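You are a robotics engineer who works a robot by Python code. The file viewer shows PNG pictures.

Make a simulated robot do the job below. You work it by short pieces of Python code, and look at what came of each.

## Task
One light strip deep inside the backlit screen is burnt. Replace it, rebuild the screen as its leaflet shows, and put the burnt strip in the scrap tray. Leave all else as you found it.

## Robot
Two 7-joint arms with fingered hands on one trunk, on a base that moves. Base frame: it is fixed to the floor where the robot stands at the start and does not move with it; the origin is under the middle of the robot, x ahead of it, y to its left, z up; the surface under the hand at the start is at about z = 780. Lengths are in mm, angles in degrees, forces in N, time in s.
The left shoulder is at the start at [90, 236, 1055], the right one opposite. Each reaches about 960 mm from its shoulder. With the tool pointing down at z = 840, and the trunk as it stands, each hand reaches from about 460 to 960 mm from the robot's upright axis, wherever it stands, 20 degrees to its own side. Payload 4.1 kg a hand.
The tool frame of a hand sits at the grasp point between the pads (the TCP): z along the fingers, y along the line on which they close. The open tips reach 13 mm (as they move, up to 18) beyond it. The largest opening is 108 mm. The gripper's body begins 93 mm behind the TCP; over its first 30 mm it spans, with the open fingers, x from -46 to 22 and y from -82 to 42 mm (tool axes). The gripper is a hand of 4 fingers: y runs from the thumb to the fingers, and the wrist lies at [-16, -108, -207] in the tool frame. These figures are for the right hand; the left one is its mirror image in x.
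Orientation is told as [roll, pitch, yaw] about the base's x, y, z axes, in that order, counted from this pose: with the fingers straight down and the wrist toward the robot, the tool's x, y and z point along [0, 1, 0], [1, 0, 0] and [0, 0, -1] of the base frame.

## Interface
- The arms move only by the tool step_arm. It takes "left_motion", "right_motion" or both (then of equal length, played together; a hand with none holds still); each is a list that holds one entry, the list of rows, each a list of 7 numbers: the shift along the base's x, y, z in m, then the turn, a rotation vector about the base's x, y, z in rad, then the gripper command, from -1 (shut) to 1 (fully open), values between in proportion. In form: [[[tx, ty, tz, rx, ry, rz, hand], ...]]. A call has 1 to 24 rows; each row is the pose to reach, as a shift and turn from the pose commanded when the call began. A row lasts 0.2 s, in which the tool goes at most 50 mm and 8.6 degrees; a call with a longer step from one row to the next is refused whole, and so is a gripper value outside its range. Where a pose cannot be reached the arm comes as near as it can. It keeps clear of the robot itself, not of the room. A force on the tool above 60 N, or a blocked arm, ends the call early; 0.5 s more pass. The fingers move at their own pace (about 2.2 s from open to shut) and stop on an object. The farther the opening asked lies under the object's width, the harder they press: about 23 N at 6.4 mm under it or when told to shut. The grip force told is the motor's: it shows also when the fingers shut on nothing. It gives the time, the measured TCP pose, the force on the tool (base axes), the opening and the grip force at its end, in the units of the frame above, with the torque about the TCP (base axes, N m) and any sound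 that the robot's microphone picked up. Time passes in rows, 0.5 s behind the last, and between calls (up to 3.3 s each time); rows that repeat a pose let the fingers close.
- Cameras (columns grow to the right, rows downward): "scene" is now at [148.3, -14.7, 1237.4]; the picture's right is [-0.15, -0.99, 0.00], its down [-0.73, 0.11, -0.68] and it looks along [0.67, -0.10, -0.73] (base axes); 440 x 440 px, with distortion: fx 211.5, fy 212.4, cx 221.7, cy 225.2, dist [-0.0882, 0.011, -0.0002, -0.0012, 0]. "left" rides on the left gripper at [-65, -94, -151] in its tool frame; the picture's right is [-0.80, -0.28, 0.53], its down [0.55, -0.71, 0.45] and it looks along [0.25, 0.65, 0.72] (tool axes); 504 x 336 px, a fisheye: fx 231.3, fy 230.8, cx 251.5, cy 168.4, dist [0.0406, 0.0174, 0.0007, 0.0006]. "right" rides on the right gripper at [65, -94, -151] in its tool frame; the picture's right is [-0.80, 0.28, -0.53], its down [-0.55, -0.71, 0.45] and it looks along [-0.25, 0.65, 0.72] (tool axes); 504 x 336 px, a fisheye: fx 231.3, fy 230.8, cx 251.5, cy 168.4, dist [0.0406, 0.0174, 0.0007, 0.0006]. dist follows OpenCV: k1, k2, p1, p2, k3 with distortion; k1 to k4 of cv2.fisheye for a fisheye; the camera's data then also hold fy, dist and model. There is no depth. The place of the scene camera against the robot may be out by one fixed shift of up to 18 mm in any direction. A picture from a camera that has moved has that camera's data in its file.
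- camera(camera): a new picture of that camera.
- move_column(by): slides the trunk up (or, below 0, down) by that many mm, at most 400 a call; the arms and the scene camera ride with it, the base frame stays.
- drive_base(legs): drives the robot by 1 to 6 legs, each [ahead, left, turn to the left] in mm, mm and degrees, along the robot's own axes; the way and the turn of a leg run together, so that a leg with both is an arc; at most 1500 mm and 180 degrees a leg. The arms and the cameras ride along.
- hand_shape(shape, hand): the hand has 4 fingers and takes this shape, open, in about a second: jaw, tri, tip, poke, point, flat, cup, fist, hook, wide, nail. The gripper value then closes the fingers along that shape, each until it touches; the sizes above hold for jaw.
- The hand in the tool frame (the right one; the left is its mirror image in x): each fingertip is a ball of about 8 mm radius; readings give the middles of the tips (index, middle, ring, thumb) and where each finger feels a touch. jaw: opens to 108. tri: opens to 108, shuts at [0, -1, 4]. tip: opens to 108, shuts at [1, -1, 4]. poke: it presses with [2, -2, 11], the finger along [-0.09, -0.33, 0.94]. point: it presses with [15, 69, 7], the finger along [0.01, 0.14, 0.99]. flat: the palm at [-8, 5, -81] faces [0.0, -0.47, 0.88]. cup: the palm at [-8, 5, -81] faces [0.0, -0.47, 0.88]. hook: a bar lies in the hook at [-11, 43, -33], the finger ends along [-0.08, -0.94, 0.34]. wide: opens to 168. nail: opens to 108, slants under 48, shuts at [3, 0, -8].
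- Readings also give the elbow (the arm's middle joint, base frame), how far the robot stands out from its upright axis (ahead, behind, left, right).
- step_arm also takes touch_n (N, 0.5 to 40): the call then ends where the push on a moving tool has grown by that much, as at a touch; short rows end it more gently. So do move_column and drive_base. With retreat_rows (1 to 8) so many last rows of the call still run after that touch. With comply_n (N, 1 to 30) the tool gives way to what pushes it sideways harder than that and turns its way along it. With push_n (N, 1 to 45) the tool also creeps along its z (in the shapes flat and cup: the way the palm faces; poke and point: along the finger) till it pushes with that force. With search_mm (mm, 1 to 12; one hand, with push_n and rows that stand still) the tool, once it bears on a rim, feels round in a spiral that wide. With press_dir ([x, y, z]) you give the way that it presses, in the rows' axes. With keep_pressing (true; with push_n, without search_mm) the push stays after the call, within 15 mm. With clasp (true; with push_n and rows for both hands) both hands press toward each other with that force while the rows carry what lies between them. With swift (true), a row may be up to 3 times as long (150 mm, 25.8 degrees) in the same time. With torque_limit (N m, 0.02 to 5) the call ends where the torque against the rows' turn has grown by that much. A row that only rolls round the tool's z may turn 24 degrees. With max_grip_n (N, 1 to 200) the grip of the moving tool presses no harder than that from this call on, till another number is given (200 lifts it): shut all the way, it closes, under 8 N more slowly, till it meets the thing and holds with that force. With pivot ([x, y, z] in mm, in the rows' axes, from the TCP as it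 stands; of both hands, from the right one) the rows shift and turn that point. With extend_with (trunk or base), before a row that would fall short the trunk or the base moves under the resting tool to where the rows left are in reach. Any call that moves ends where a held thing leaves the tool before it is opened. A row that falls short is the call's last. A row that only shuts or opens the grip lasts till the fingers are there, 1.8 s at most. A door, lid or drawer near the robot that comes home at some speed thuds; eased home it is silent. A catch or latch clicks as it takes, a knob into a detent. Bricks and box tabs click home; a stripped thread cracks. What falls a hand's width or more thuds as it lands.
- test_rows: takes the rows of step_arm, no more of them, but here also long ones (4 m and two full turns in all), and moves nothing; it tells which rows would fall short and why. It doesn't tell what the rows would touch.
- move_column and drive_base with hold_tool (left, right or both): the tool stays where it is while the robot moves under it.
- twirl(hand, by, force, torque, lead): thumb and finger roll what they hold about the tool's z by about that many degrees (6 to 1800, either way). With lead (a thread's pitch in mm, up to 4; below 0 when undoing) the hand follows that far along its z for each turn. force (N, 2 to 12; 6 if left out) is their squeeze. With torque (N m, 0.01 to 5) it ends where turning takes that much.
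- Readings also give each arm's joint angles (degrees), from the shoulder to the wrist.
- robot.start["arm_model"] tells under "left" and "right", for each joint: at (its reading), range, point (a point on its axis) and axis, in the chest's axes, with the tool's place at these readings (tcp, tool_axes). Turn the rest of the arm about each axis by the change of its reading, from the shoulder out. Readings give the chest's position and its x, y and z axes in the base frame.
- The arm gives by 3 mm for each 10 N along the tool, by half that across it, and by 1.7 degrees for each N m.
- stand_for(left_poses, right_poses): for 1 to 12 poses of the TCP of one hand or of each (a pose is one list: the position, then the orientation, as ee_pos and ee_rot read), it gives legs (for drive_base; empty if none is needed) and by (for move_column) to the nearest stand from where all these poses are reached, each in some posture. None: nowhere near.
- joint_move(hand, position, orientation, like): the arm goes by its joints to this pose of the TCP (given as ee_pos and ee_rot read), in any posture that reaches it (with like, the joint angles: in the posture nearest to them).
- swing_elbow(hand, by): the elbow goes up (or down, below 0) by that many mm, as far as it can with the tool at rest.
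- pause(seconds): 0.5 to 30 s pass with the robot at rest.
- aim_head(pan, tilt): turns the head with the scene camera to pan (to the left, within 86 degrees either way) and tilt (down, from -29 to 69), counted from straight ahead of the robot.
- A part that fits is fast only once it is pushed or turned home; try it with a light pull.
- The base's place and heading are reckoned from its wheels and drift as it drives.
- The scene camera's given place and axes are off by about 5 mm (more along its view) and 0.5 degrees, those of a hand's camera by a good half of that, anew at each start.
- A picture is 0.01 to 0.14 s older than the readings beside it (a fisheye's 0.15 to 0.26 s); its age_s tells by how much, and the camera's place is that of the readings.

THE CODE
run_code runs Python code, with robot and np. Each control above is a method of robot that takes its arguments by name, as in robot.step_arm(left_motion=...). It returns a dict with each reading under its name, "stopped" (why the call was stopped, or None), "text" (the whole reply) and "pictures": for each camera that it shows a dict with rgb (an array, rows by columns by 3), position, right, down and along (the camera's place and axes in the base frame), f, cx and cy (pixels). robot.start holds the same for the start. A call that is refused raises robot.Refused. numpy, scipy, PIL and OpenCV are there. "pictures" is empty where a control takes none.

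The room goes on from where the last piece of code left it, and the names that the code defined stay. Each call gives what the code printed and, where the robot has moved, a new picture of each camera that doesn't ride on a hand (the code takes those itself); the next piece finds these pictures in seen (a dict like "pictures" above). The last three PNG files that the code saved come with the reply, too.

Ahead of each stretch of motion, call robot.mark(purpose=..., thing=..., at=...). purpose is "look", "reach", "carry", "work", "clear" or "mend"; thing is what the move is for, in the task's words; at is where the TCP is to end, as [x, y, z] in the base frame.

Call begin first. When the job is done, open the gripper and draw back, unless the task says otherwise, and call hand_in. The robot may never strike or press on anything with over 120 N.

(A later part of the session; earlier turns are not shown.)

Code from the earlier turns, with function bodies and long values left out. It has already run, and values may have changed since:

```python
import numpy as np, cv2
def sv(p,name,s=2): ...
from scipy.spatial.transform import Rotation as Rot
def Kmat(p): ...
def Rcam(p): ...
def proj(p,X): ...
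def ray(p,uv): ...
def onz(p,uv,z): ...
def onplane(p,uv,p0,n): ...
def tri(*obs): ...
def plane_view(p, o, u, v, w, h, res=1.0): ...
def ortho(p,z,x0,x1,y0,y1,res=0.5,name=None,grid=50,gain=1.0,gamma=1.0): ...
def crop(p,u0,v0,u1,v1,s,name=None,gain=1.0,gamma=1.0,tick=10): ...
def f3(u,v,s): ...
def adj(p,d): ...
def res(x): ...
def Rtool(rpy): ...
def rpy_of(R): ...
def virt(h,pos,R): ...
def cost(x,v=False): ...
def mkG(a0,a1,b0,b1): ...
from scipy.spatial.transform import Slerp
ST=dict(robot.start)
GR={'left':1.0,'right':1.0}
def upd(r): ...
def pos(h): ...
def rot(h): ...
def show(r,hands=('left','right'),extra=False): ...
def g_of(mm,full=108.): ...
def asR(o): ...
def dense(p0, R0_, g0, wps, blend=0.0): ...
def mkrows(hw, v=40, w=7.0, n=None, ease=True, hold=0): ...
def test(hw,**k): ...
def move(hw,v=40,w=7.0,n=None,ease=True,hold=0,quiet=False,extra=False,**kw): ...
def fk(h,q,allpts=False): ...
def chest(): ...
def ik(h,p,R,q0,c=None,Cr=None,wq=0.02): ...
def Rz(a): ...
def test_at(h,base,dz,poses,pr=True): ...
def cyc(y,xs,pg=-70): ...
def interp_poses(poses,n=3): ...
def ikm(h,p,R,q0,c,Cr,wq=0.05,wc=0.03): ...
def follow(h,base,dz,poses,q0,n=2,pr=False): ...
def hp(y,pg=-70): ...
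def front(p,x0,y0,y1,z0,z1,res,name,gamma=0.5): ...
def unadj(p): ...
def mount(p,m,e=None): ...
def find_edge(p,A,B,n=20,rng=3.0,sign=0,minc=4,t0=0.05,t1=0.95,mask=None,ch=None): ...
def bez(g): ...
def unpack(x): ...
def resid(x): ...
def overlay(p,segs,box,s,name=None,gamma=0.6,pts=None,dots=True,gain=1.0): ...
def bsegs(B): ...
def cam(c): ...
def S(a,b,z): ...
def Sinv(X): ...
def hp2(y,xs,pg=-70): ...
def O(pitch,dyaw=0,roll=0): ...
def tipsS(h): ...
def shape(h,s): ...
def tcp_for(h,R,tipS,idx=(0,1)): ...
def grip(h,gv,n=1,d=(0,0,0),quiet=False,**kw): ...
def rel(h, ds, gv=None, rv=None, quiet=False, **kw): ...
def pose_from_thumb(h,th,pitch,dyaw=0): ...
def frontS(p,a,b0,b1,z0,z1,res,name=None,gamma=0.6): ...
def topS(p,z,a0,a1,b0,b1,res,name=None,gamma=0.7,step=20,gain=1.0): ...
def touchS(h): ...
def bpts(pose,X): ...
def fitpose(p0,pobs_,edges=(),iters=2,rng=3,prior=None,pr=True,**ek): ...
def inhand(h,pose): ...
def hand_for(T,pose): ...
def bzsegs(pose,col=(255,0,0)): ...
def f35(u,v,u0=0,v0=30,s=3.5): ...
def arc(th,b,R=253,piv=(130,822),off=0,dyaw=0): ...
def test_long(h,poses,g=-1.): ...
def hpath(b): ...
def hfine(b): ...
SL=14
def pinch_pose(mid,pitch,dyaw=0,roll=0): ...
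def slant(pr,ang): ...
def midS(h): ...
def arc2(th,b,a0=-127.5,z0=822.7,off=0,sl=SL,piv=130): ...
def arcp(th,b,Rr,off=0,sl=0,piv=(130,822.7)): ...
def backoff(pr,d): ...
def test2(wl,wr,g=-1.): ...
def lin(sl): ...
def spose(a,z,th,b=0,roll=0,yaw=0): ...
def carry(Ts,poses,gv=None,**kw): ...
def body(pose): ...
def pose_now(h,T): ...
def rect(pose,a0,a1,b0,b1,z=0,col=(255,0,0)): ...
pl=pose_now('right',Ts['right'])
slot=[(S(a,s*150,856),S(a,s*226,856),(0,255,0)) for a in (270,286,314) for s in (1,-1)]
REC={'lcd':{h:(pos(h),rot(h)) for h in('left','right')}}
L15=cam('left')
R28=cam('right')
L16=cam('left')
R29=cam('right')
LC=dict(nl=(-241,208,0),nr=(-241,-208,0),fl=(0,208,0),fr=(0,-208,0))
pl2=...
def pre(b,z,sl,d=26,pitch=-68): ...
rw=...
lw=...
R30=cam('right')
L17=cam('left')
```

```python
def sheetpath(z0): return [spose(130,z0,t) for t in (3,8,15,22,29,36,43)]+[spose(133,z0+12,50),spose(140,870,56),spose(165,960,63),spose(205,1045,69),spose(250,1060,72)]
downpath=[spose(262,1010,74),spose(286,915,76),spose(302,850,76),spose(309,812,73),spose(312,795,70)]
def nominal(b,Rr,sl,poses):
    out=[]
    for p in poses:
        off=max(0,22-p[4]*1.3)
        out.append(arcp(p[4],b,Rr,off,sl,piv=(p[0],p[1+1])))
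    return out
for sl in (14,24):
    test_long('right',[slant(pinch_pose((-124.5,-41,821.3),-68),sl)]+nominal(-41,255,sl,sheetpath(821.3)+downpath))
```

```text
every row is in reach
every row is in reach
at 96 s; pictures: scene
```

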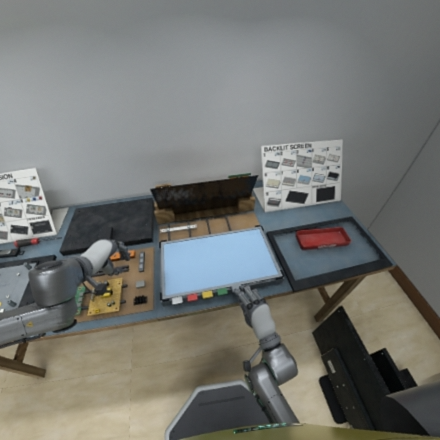

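```python
def take_tab(h,b,z,sl,a=-126.5,pitch=-76):
    w=slant(pinch_pose((a,b,z),pitch),sl)
    r=move({h:[w]},v=9,w=4,hold=1,quiet=True); print(r['stopped'],r[h+'_force'],r.get(h+'_touch'),tipsS(h)[[0,1,3]].tolist())
    r=grip(h,-1,n=2,quiet=True); print('gf',r[h+'_grasp_force'],'F',r[h+'_force'],r.get(h+'_mean force'),'mid',midS(h).round(1),touchS(h))
    return r
robot.mark(purpose='reach',thing='mid frame of the screen',at=list(S(-130,-41,822)))
r=take_tab('right',-40.5,821.3,SL)
robot.mark(purpose='work',thing='mid frame of the screen',at=list(S(-130,-41,845)))
w=[arcp(2,-40.5,257,13,SL,piv=(130,821.3)),arcp(6,-40.5,257,8,SL,piv=(130,821.3))]
r=move({'right':w},v=[3,7],w=3,hold=2,ease=False,touch_n=14); print(midS('right'),touchS('right'))
R31=cam('right'); L18=cam('left'); sv(R31,'r.png',3)
```

```text
None [0.8, 1.0, -0.1] None [[-125.8, -32.3, 839.9], [-121.5, -48.9, 839.1], [-133.3, -41.0, 808.1]]
gf 23.5 F [-2.3, -0.1, 0.6] [-0.94, 0.02, 0.09] mid [-129.8  -40.1  822. ] [[-129.6, -32.0, 824.5], [-123.9, -46.6, 823.9], None, [-130.5, -41.0, 820.4]]
t 101.0 stopped: None
  right [469.3, -95.0, 851.5] [13.0, -76.5, 4.4] F [-5.3, -2.0, 0.6] T [-0.07, -0.06, 0.0] open 0.0 gf 22.8
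  * left_mean force : [0.0, -0.04, 0.0]
  * right_mean force : [-6.35, -0.7, 0.71]
  * right_touch : [[9.2, 2.4, 4.4], [-10.0, 1.7, 4.9], None, [0.2, -1.3, 2.9]]
  * right joints allow a turn about the tool's z of : [10.0, -250.0]
[-125.2   -38.97  850.57] [[-126.2, -30.0, 853.3], [-121.4, -48.5, 851.5], None, [-126.4, -39.1, 849.6]]
at 101 s; pictures: scene, r.png
```

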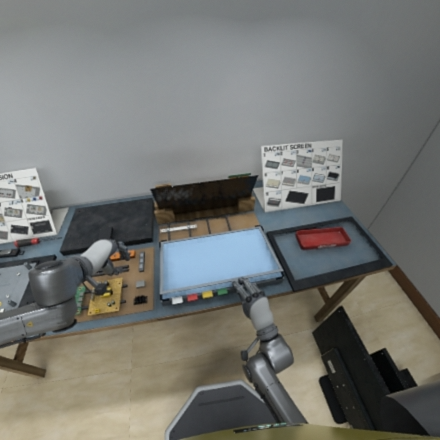

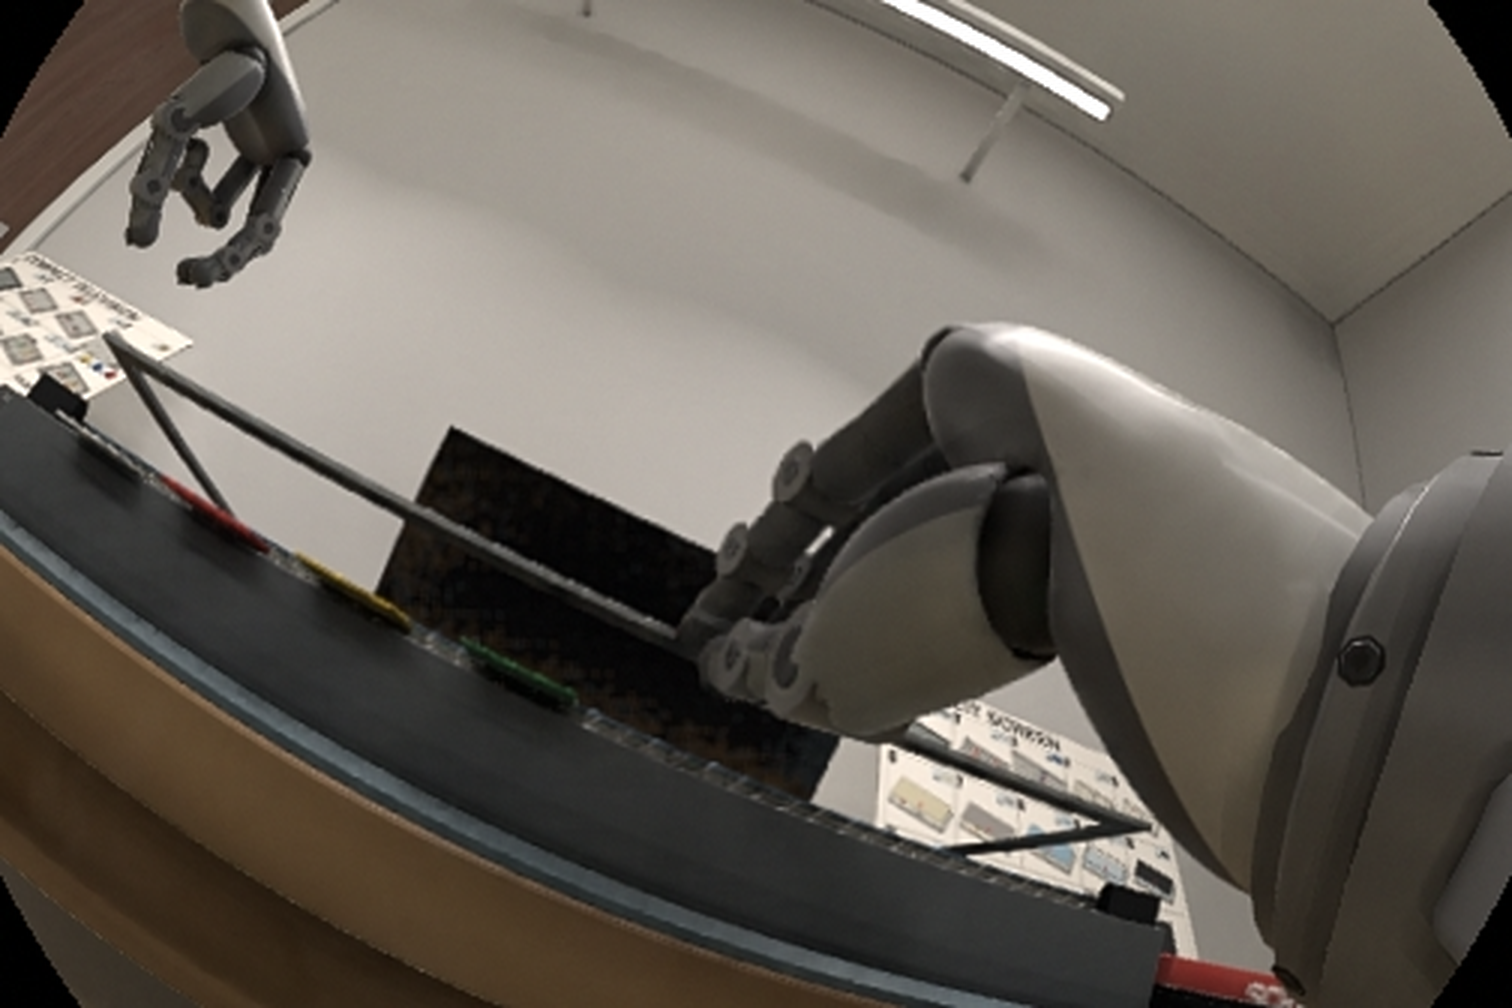

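```python
_upd=upd
def upd(r):
    for k in list(ST):
        if k.endswith('_mean force') or k.endswith('_touch'): ST.pop(k)
    return _upd(r)
def cmdpos(h):
    F=np.array(ST.get(h+'_mean force',ST[h+'_force']),float)
    if np.linalg.norm(F)<(1.2 if h+'_mean force' in ST else 2.5): return pos(h)
    z=rot(h)[:,2]; return pos(h)-(0.15*F+0.15*(F@z)*z)
_dense=dense
def mkrows(hw,v=40,w=7.0,n=None,ease=True,hold=0):
    D={h:dense(cmdpos(h),rot(h),GR[h],wp) for h,wp in hw.items()}
    m=len(next(iter(hw.values()))); seg=np.zeros(m)
    for h,(Ps,Rs,Gs) in D.items():
        for i in range(m):
            a=np.degrees(Rot.from_matrix(Rs[i+1]@Rs[i].T).magnitude()); vi=v[i] if np.ndim(v) else v
            seg[i]=max(seg[i],np.linalg.norm(Ps[i+1]-Ps[i])/vi,a/w,1e-3)
    T=np.r_[0,np.cumsum(seg)]
    if n is None: n=int(np.ceil(T[-1]+(1.0 if ease and T[-1]>1.5 else 0)))
    n=max(n,1); wt=np.ones(n)
    if ease and n>=3: wt[0]=wt[-1]=0.5
    ts=np.cumsum(wt)/wt.sum()*T[-1]; out={}
    for h,(Ps,Rs,Gs) in D.items():
        sl=Slerp(T,Rot.from_matrix(np.array(Rs))); rows=[]
        for t in np.clip(ts,0,T[-1]):
            p=np.array([np.interp(t,T,Ps[:,k]) for k in range(3)]); rv=(sl(t)*Rot.from_matrix(Rs[0]).inv()).as_rotvec()
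            rows.append([*map(float,(p-Ps[0])/1000),*map(float,rv),float(np.clip(np.interp(t,T,Gs),-1,1))])
        rows+=[list(rows[-1]) for _ in range(hold)]; out[h+'_motion']=[rows]
    return out
def onsheet(b,Rr,sl,poses,off0=0):
    return [arcp(p[4],b+p[1],Rr,off0*max(0,1-p[4]/20),sl,piv=(p[0],p[2])) for p in poses]
up=[spose(128,821.3,t) for t in (12,20,28,36)]+[spose(128,826,44),spose(132,865,52),spose(160,960,62),spose(200,1045,69),spose(245,1062,72)]
w=onsheet(-40,258,SL,up,8)
robot.mark(purpose='carry',thing='mid frame of the screen',at=list(w[-1][0]))
r=move({'right':w},v=36,w=6,hold=2,extra=True)
R32=cam('right'); L19=cam('left'); S13=cam('scene')
SH=dict(nl=(-241.5,208,0),nr=(-241.5,-208,0),fl=(0,208,0),fr=(0,-208,0))
def srect(p,col=(255,0,0)): return rect(p,-241.5,0,-208,208,col=col)
lcd=spose(315,786,68.7)
overlay(R32,srect(up[-1])+srect(lcd,(0,255,0)),(0,0,504,336),3,'r.png',gamma=0.8); overlay(S13,srect(up[-1])+srect(lcd,(0,255,0)),(110,40,330,260),5,'c.png',gamma=0.8)
```

```text
t 106.2 stopped: None
  right [763.3, -79.3, 1309.5] [14.2, -17.8, 3.2] F [-0.1, -0.3, -0.5] T [-0.03, 0.03, -0.03] open 0.0 gf 22.9
    tips [[10.9, 7.2, 3.9], [-6.3, 5.4, 3.9], [-26.6, -3.5, -71.2], [0.5, -6.0, 3.0]] q [65.5, 15.9, -12.4, 98.5, 22.7, -97.9, 39.0] elb [450.8, -260.1, 1178.8]
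  * left_mean force : [-0.07, -0.16, -0.08]
  * right_mean force : [0.36, -0.19, -0.3]
  * right_touch : [[10.4, 2.0, 3.0], [-6.3, 2.3, 4.3], None, [1.4, -0.5, 3.8]]
  * right joints allow a turn about the tool's z of : [40.0, -130.0]
at 106 s; pictures: scene, r.png, c.png
```

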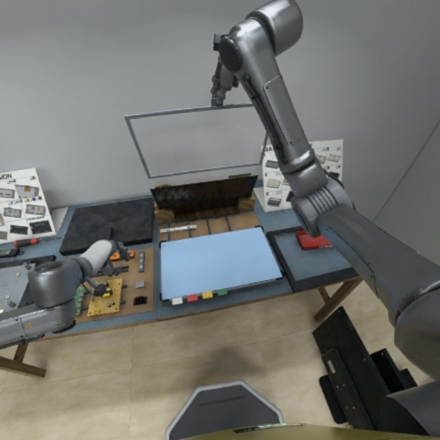

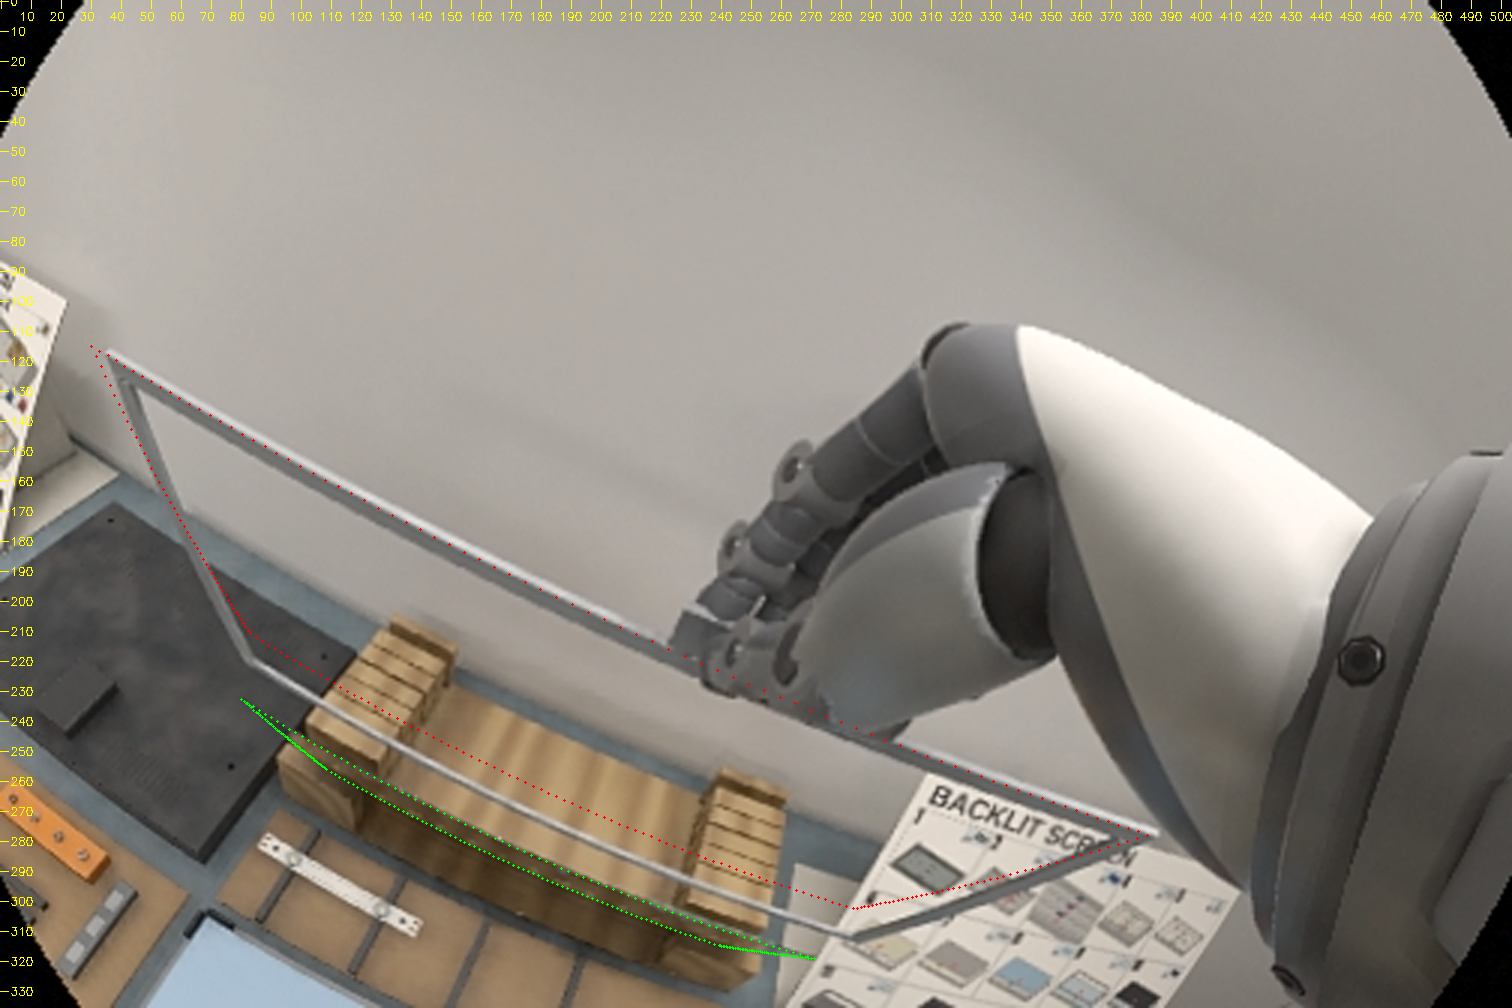

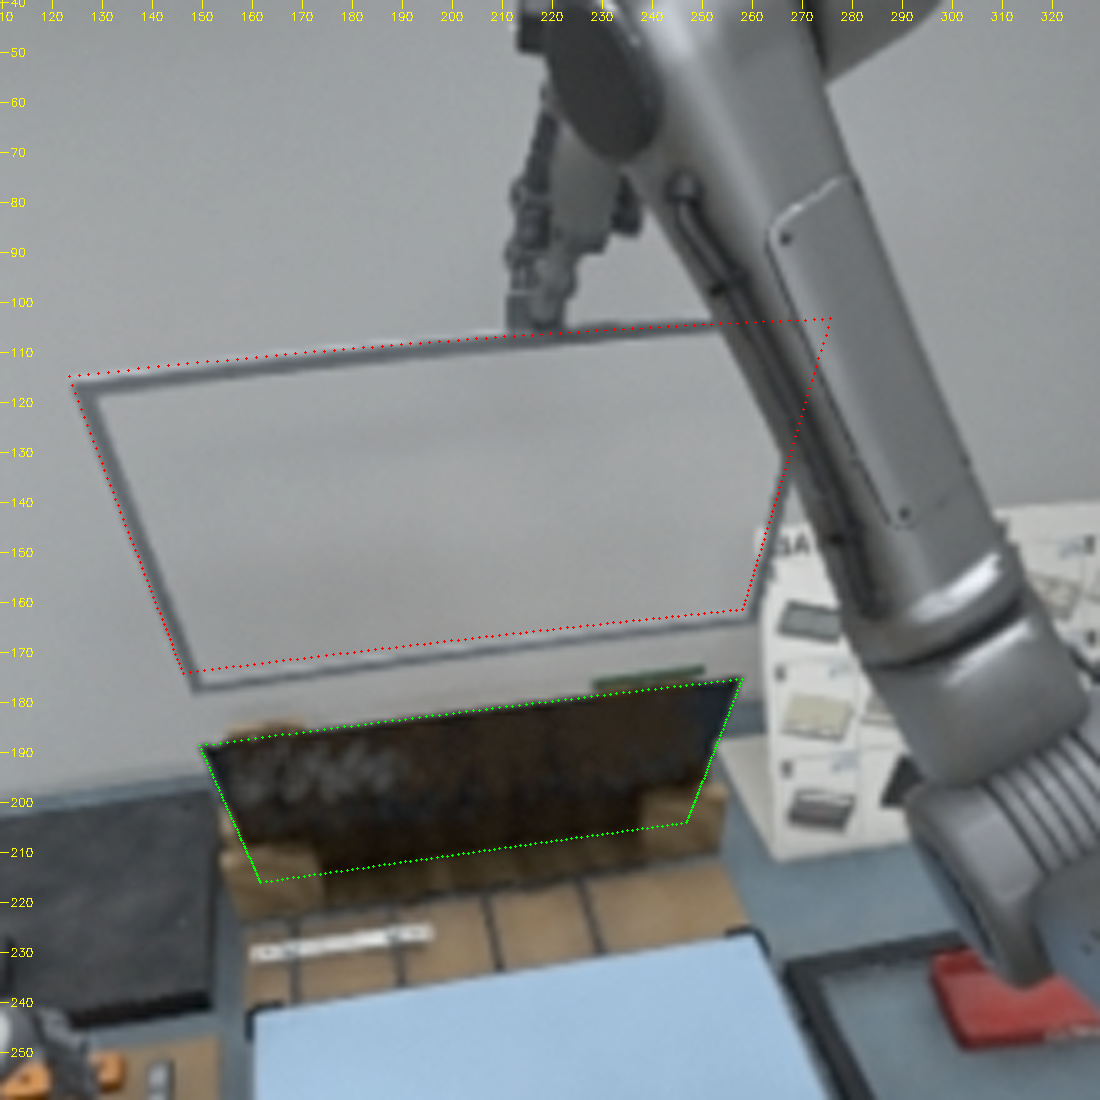

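```python
po=[(R32,SH['nl'],f3(108,353,3)),(R32,SH['fl'],f3(251,661,3)),(R32,SH['fr'],f3(857,942,3)),(R32,SH['nr'],f3(1161,833,3)),(S13,SH['nl'],(124.3,116)),(S13,SH['fl'],(148.5,178)),(S13,SH['fr'],(259.5,163))]
pf=fitpose(up[-1],po)
Tf={'right':inhand('right',pf)}
dn=[spose(252,1035,73),spose(262,985,73),spose(290,900,74),spose(303,850,74),spose(309,815,72.5)]
robot.mark(purpose='carry',thing='mid frame of the screen',at=list(hand_for(Tf['right'],dn[-1])[0]))
r=carry(Tf,dn,v=[25,30,30,25,15],w=5,hold=1)
R33=cam('right'); L20=cam('left'); pf=pose_now('right',Tf['right']); print(pf)
overlay(R33,srect(pf)+srect(lcd,(0,255,0)),(0,80,420,336),3.5,'r.png',gamma=0.8); overlay(L20,srect(pf)+srect(lcd,(0,255,0)),(170,0,400,170),6,'l.png',gamma=0.7)
```

```text
pose [ 228.9   -7.3 1057.    -1.5   76.4   -1.4] rms 0.8
 pts [[-0.1, -0.3], [-0.5, -0.2], [1.4, -0.4], [-0.6, 0.1], [-0.1, 0.0], [0.4, 0.1], [2.2, 1.0]]
t 109.3 stopped: None
  right [825.9, -77.5, 1061.9] [15.5, -21.6, 3.9] F [0.2, -0.2, -1.0] T [-0.01, 0.01, 0.03] open 0.0 gf 22.9
  * right_touch : [[10.1, 3.1, 2.7], [-10.0, 2.1, 3.2], None, [0.4, -1.6, 4.2]]
  * right joints allow a turn about the tool's z of : [120.0, -100.0]
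[307.32  -2.48 814.91  -0.24  72.64  -0.32]
at 109 s; pictures: scene, r.png, l.png
```

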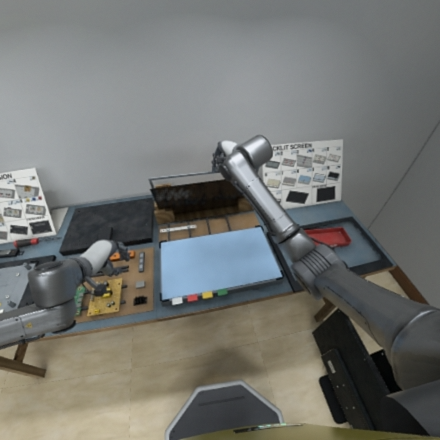

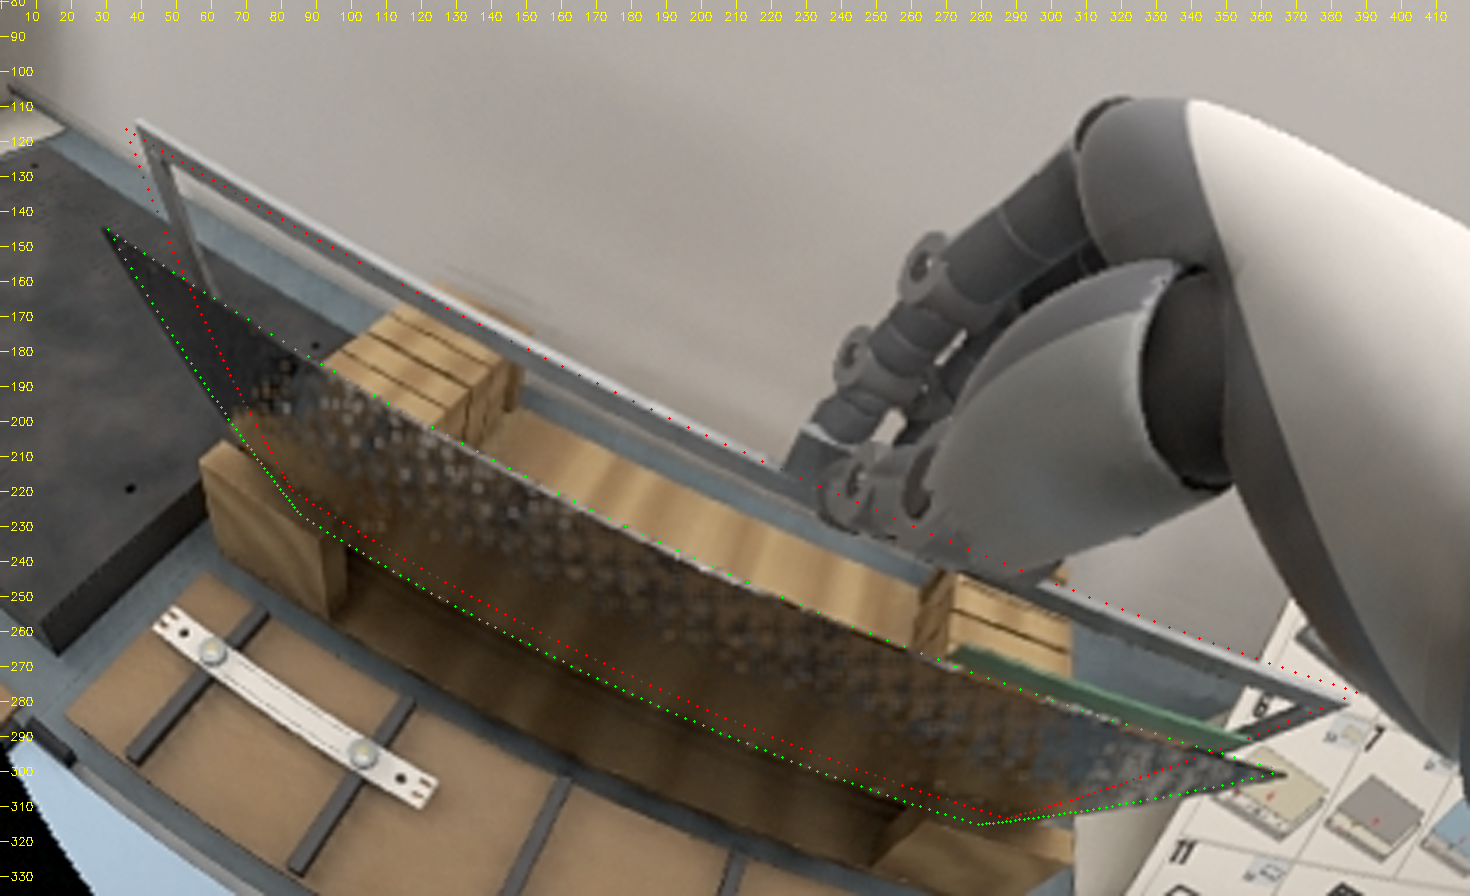

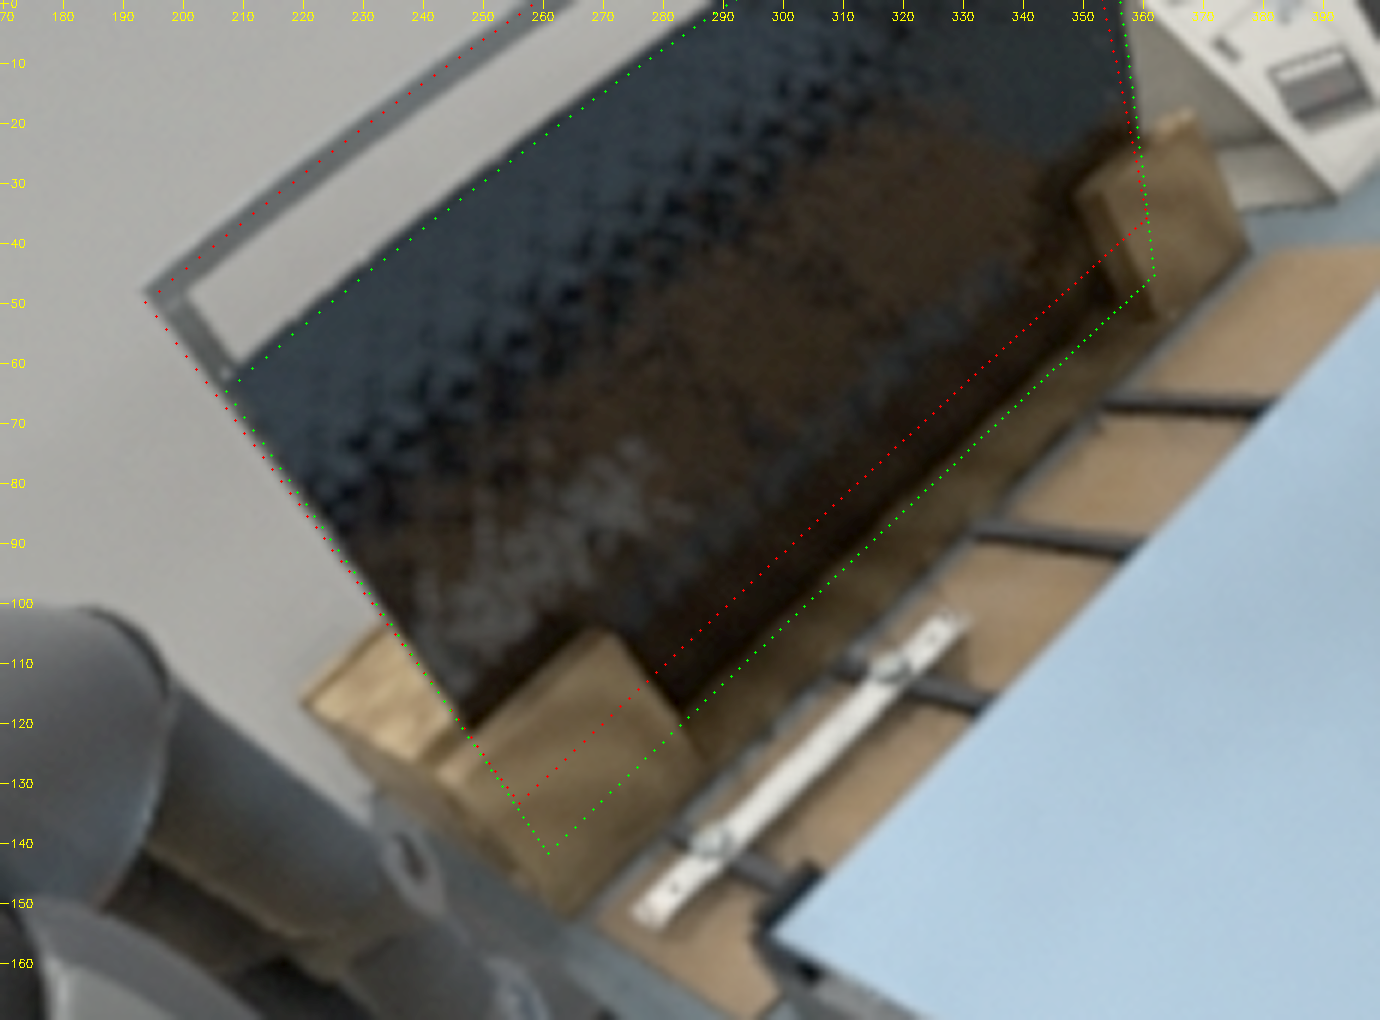

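```python
r=carry(Tf,[spose(313,798,70.3),spose(316,786,69.6)],v=[6,3],ease=False,touch_n=2.5)
pf=pose_now('right',Tf['right']); print(pf,midS('right'))
```

```text
t 111.2 stopped: stopped in row 6 (right hand): the force on the tool changed by as much as was asked; the commanded pose now lies on the row's line, as far along as the tool got
  right [822.3, -76.5, 1041.3] [15.8, -24.2, 4.1] F [-0.9, 0.0, -0.3] T [-0.06, -0.03, 0.05] open 0.0 gf 23.0
  * right_touch : [[9.6, 1.8, 2.0], [-9.3, 2.0, 4.4], None, [1.1, -1.7, 4.0]]
  * right joints allow a turn about the tool's z of : [130.0, -110.0]
  * stopped in row 6 (right hand) : the force on the tool changed by as much as was asked; the commanded pose now lies on the row's line, as far along as the tool got
[314.66   0.5  798.37   0.07  70.05  -0.01] [ 226.67  -40.9  1038.72]
at 111 s; pictures: scene
```

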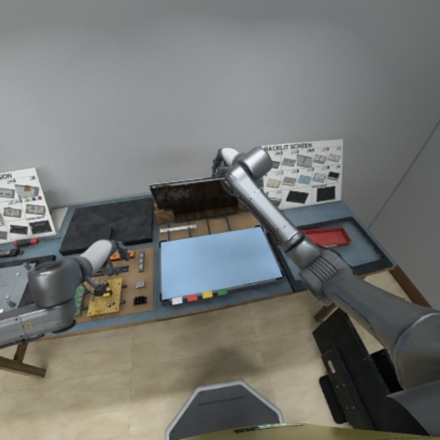

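```python
def release_lean(h,dy=8,op=20):
    REC_=(pos(h),rot(h))
    r=move({h:[(pos(h)-dy*rot(h)[:,1]*0.8,rot(h)),(pos(h)-dy*rot(h)[:,1],rot(h),g_of(op))]},v=[4,0.6],ease=False,hold=1,quiet=True)
    print('released',r[h+'_opening'],r.get(h+'_touch'),midS(h).round(1)); return r
def to_tab(h,b,z,sl,b0):
    return [(*backoff((pos(h),rot(h)),42),),(*slant(pinch_pose((60,b0+(b-b0)*.3,1040),-30),sl),),(*slant(pinch_pose((-100,b0+(b-b0)*.8,940),-52),sl),g_of(20)),(*slant(pinch_pose((-156,b,860),-66),sl),g_of(16)),pre(b,z-1,sl,pitch=-73)]
robot.mark(purpose='clear',thing='mid frame of the screen',at=list(pos('right')))
release_lean('right'); REC['frame']=(pos('right'),rot('right'))
R34=cam('right'); crop(R34,0,80,420,336,3.5,'r.png',gamma=0.8,tick=20)
rw=to_tab('right',10,819.7,SL,-40)
robot.mark(purpose='reach',thing='blue film of the screen',at=list(rw[-1][0]))
r=move({'right':rw},v=[25,45,45,40,22],w=7.5,hold=1,extra=True); print(tipsS('right'))
R35=cam('right'); L21=cam('left'); sv(L21,'l.png',3); frontS(R35,-134,-190,200,790,850,0.27,'c.png')
for sl in (14,24): test_long('right',[slant(pinch_pose((-126.5,10,819.7),-76),sl)]+onsheet(10,258,sl,[spose(130,820,5)]+up+dn,8))
```

```text
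released 17.9 None [ 218.8  -41.2 1035.7]
t 118.7 stopped: None
  right [440.7, -47.2, 820.4] [13.8, -73.1, 3.8] F [-0.2, -0.8, 0.1] T [-0.04, 0.02, -0.01] open 14.9 gf 0.0
    tips [[10.2, 16.0, 4.1], [-9.7, 16.1, 4.4], [-26.6, -6.7, -60.2], [-0.4, -17.4, 4.0]] q [-2.2, 25.0, -55.2, 80.8, -128.5, -61.0, 150.4] elb [73.0, -380.2, 936.0]
  * right joints allow a turn about the tool's z of : [50.0, -160.0]
[[-148.4   20.3  835.3]
 [-143.4    1.1  833.9]
 [-206.   -31.1  829.1]
 [-155.7    9.9  802.6]]
every row is in reach
every row is in reach
at 119 s; pictures: scene, r.png, l.png, c.png
```

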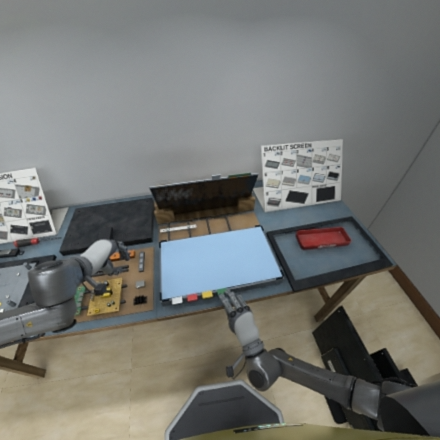

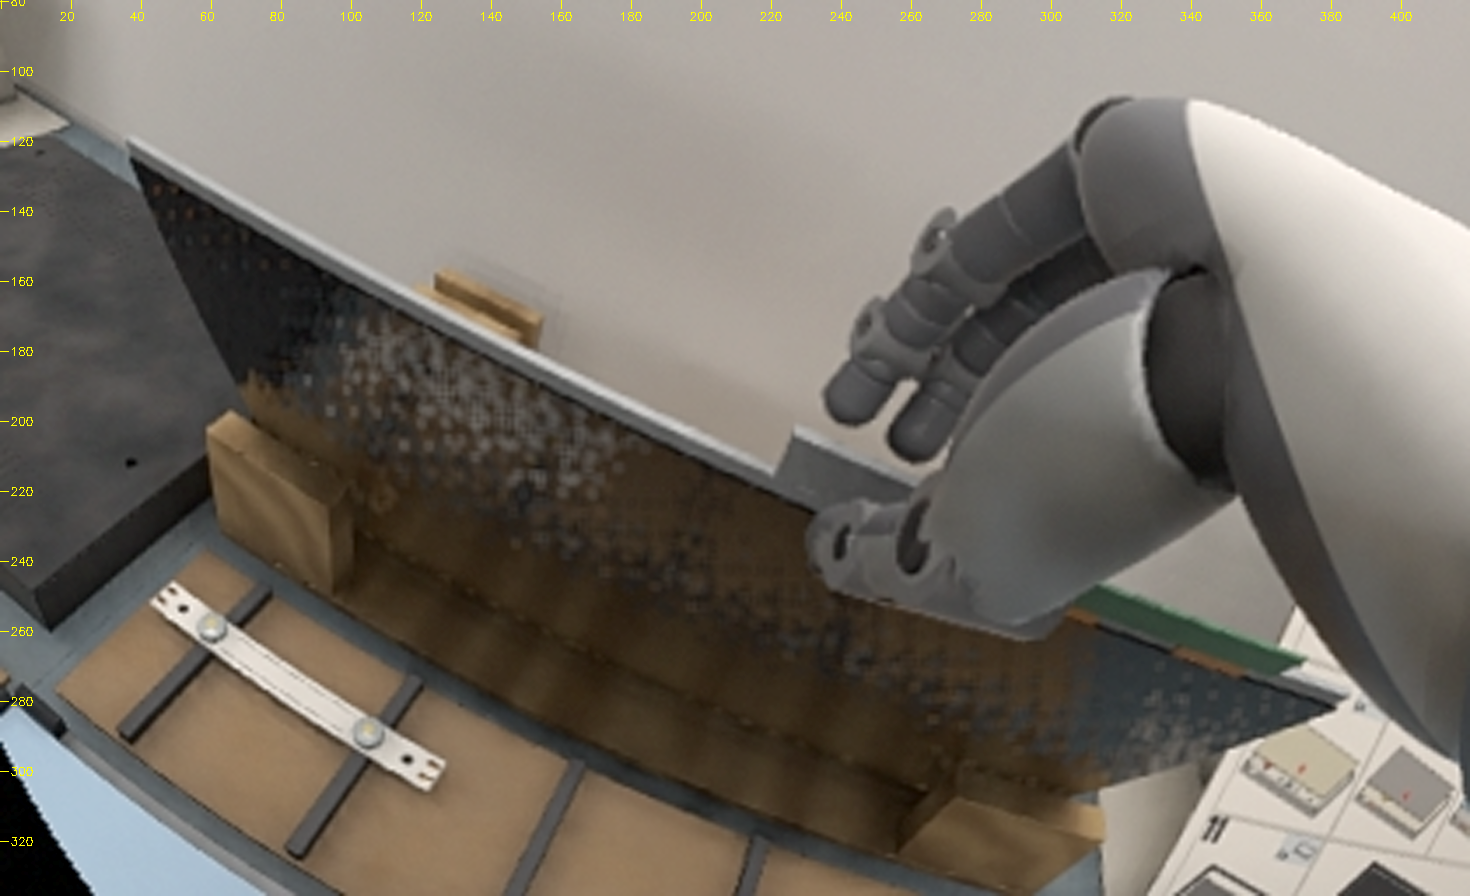

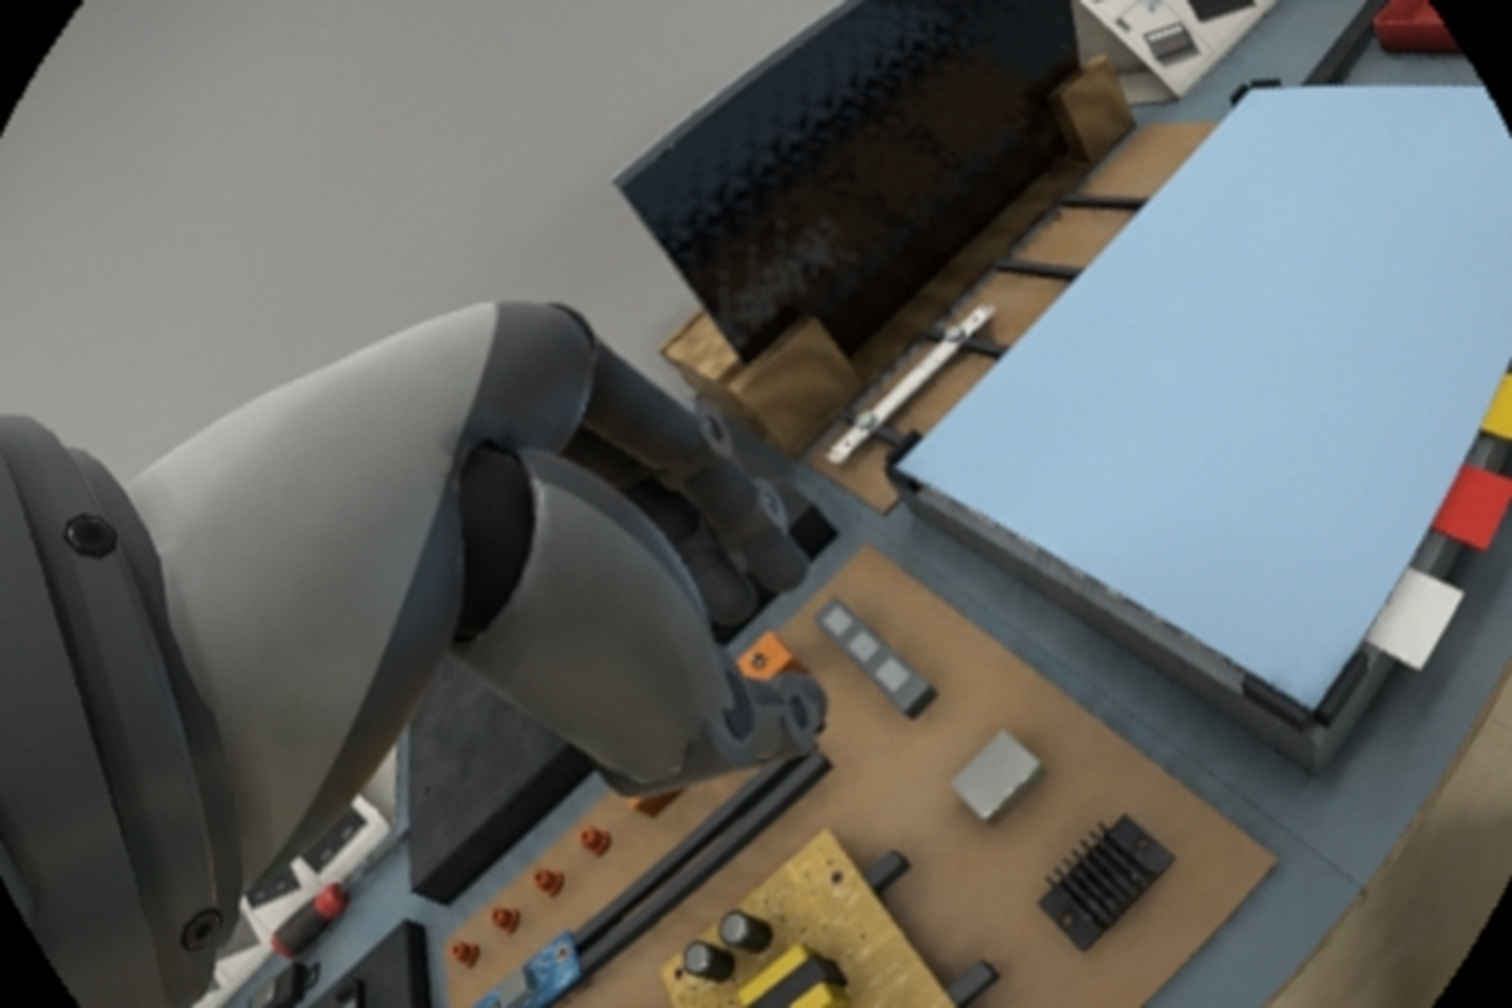

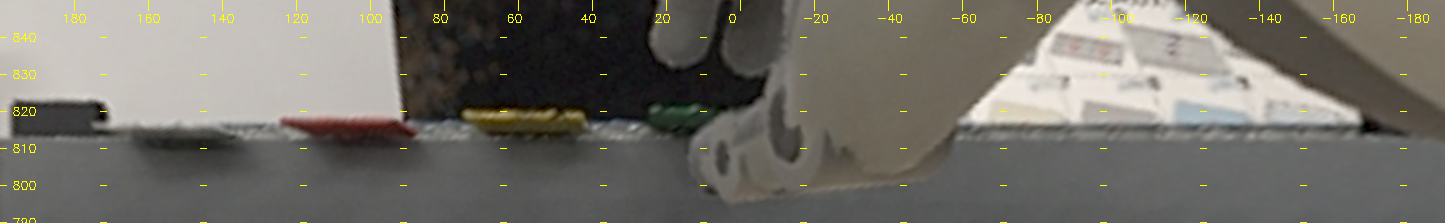

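```python
robot.mark(purpose='reach',thing='blue film of the screen',at=list(S(-130,10,820)))
r=take_tab('right',10,819.7,SL,a=-126)
def lift_sheet(h,sl,z0=None):
    m=midS(h); mc=m+Sinv(cmdpos(h))-Sinv(pos(h)); Rr=130-m[0]; z0=m[2] if z0 is None else z0
    up=[spose(129.5,z0,3),spose(129,z0,8)]+[spose(128,z0,t) for t in (14,21,28,36)]+[spose(128,z0+5,44),spose(132,865,52),spose(160,965,61),spose(205,1058,67),spose(262,1075,68)]
    w=onsheet(m[1],Rr,sl,up,14)
    robot.mark(purpose='carry',thing=THING,at=list(w[-1][0]))
    r=move({h:w},v=[12,22,32]+[38]*8,w=6,hold=2); return up[-1],Rr,m
THING='blue film of the screen'
pn_,Rr,m=lift_sheet('right',SL); print(Rr,m,touchS('right'))
R36=cam('right'); L22=cam('left'); S14=cam('scene')
overlay(R36,srect(pn_)+srect(lcd,(0,255,0)),(0,0,504,336),3,'r.png',gamma=0.8); overlay(S14,srect(pn_)+srect(lcd,(0,255,0)),(110,40,330,260),5,'c.png',gamma=0.8)
```

```text
None [-4.4, -1.5, 0.8] [None, None, None, [-6.9, -18.6, 13.1]] [[-125.2, 18.7, 837.4], [-120.4, -0.6, 836.3], [-131.1, 8.3, 804.5]]
gf 22.9 F [-9.1, -1.0, -0.5] [-7.17, -1.28, -0.57] mid [-128.7    8.9  817.7] [[-129.2, 15.8, 818.3], [-124.7, 4.0, 818.9], None, [-125.9, 6.8, 812.1]]
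t 126.9 stopped: None
  right [759.8, -28.3, 1319.6] [14.0, -22.4, 3.6] F [-0.7, -0.4, 0.2] T [-0.03, 0.01, -0.01] open 0.1 gf 15.8
  * left_mean force : [0.1, 0.18, 0.01]
  * right_mean force : [0.17, 0.01, -0.21]
  * right_touch : [[10.1, 2.2, 3.8], [-9.8, -0.7, 3.2], None, [1.2, -0.9, 3.9]]
  * right joints allow a turn about the tool's z of : [90.0, -140.0]
258.6882354548642 [-128.69    8.88  817.66] [[167.7, 19.9, 1319.3], [166.7, 0.5, 1314.3], None, [165.7, 11.3, 1316.0]]
at 127 s; pictures: scene, r.png, c.png
```

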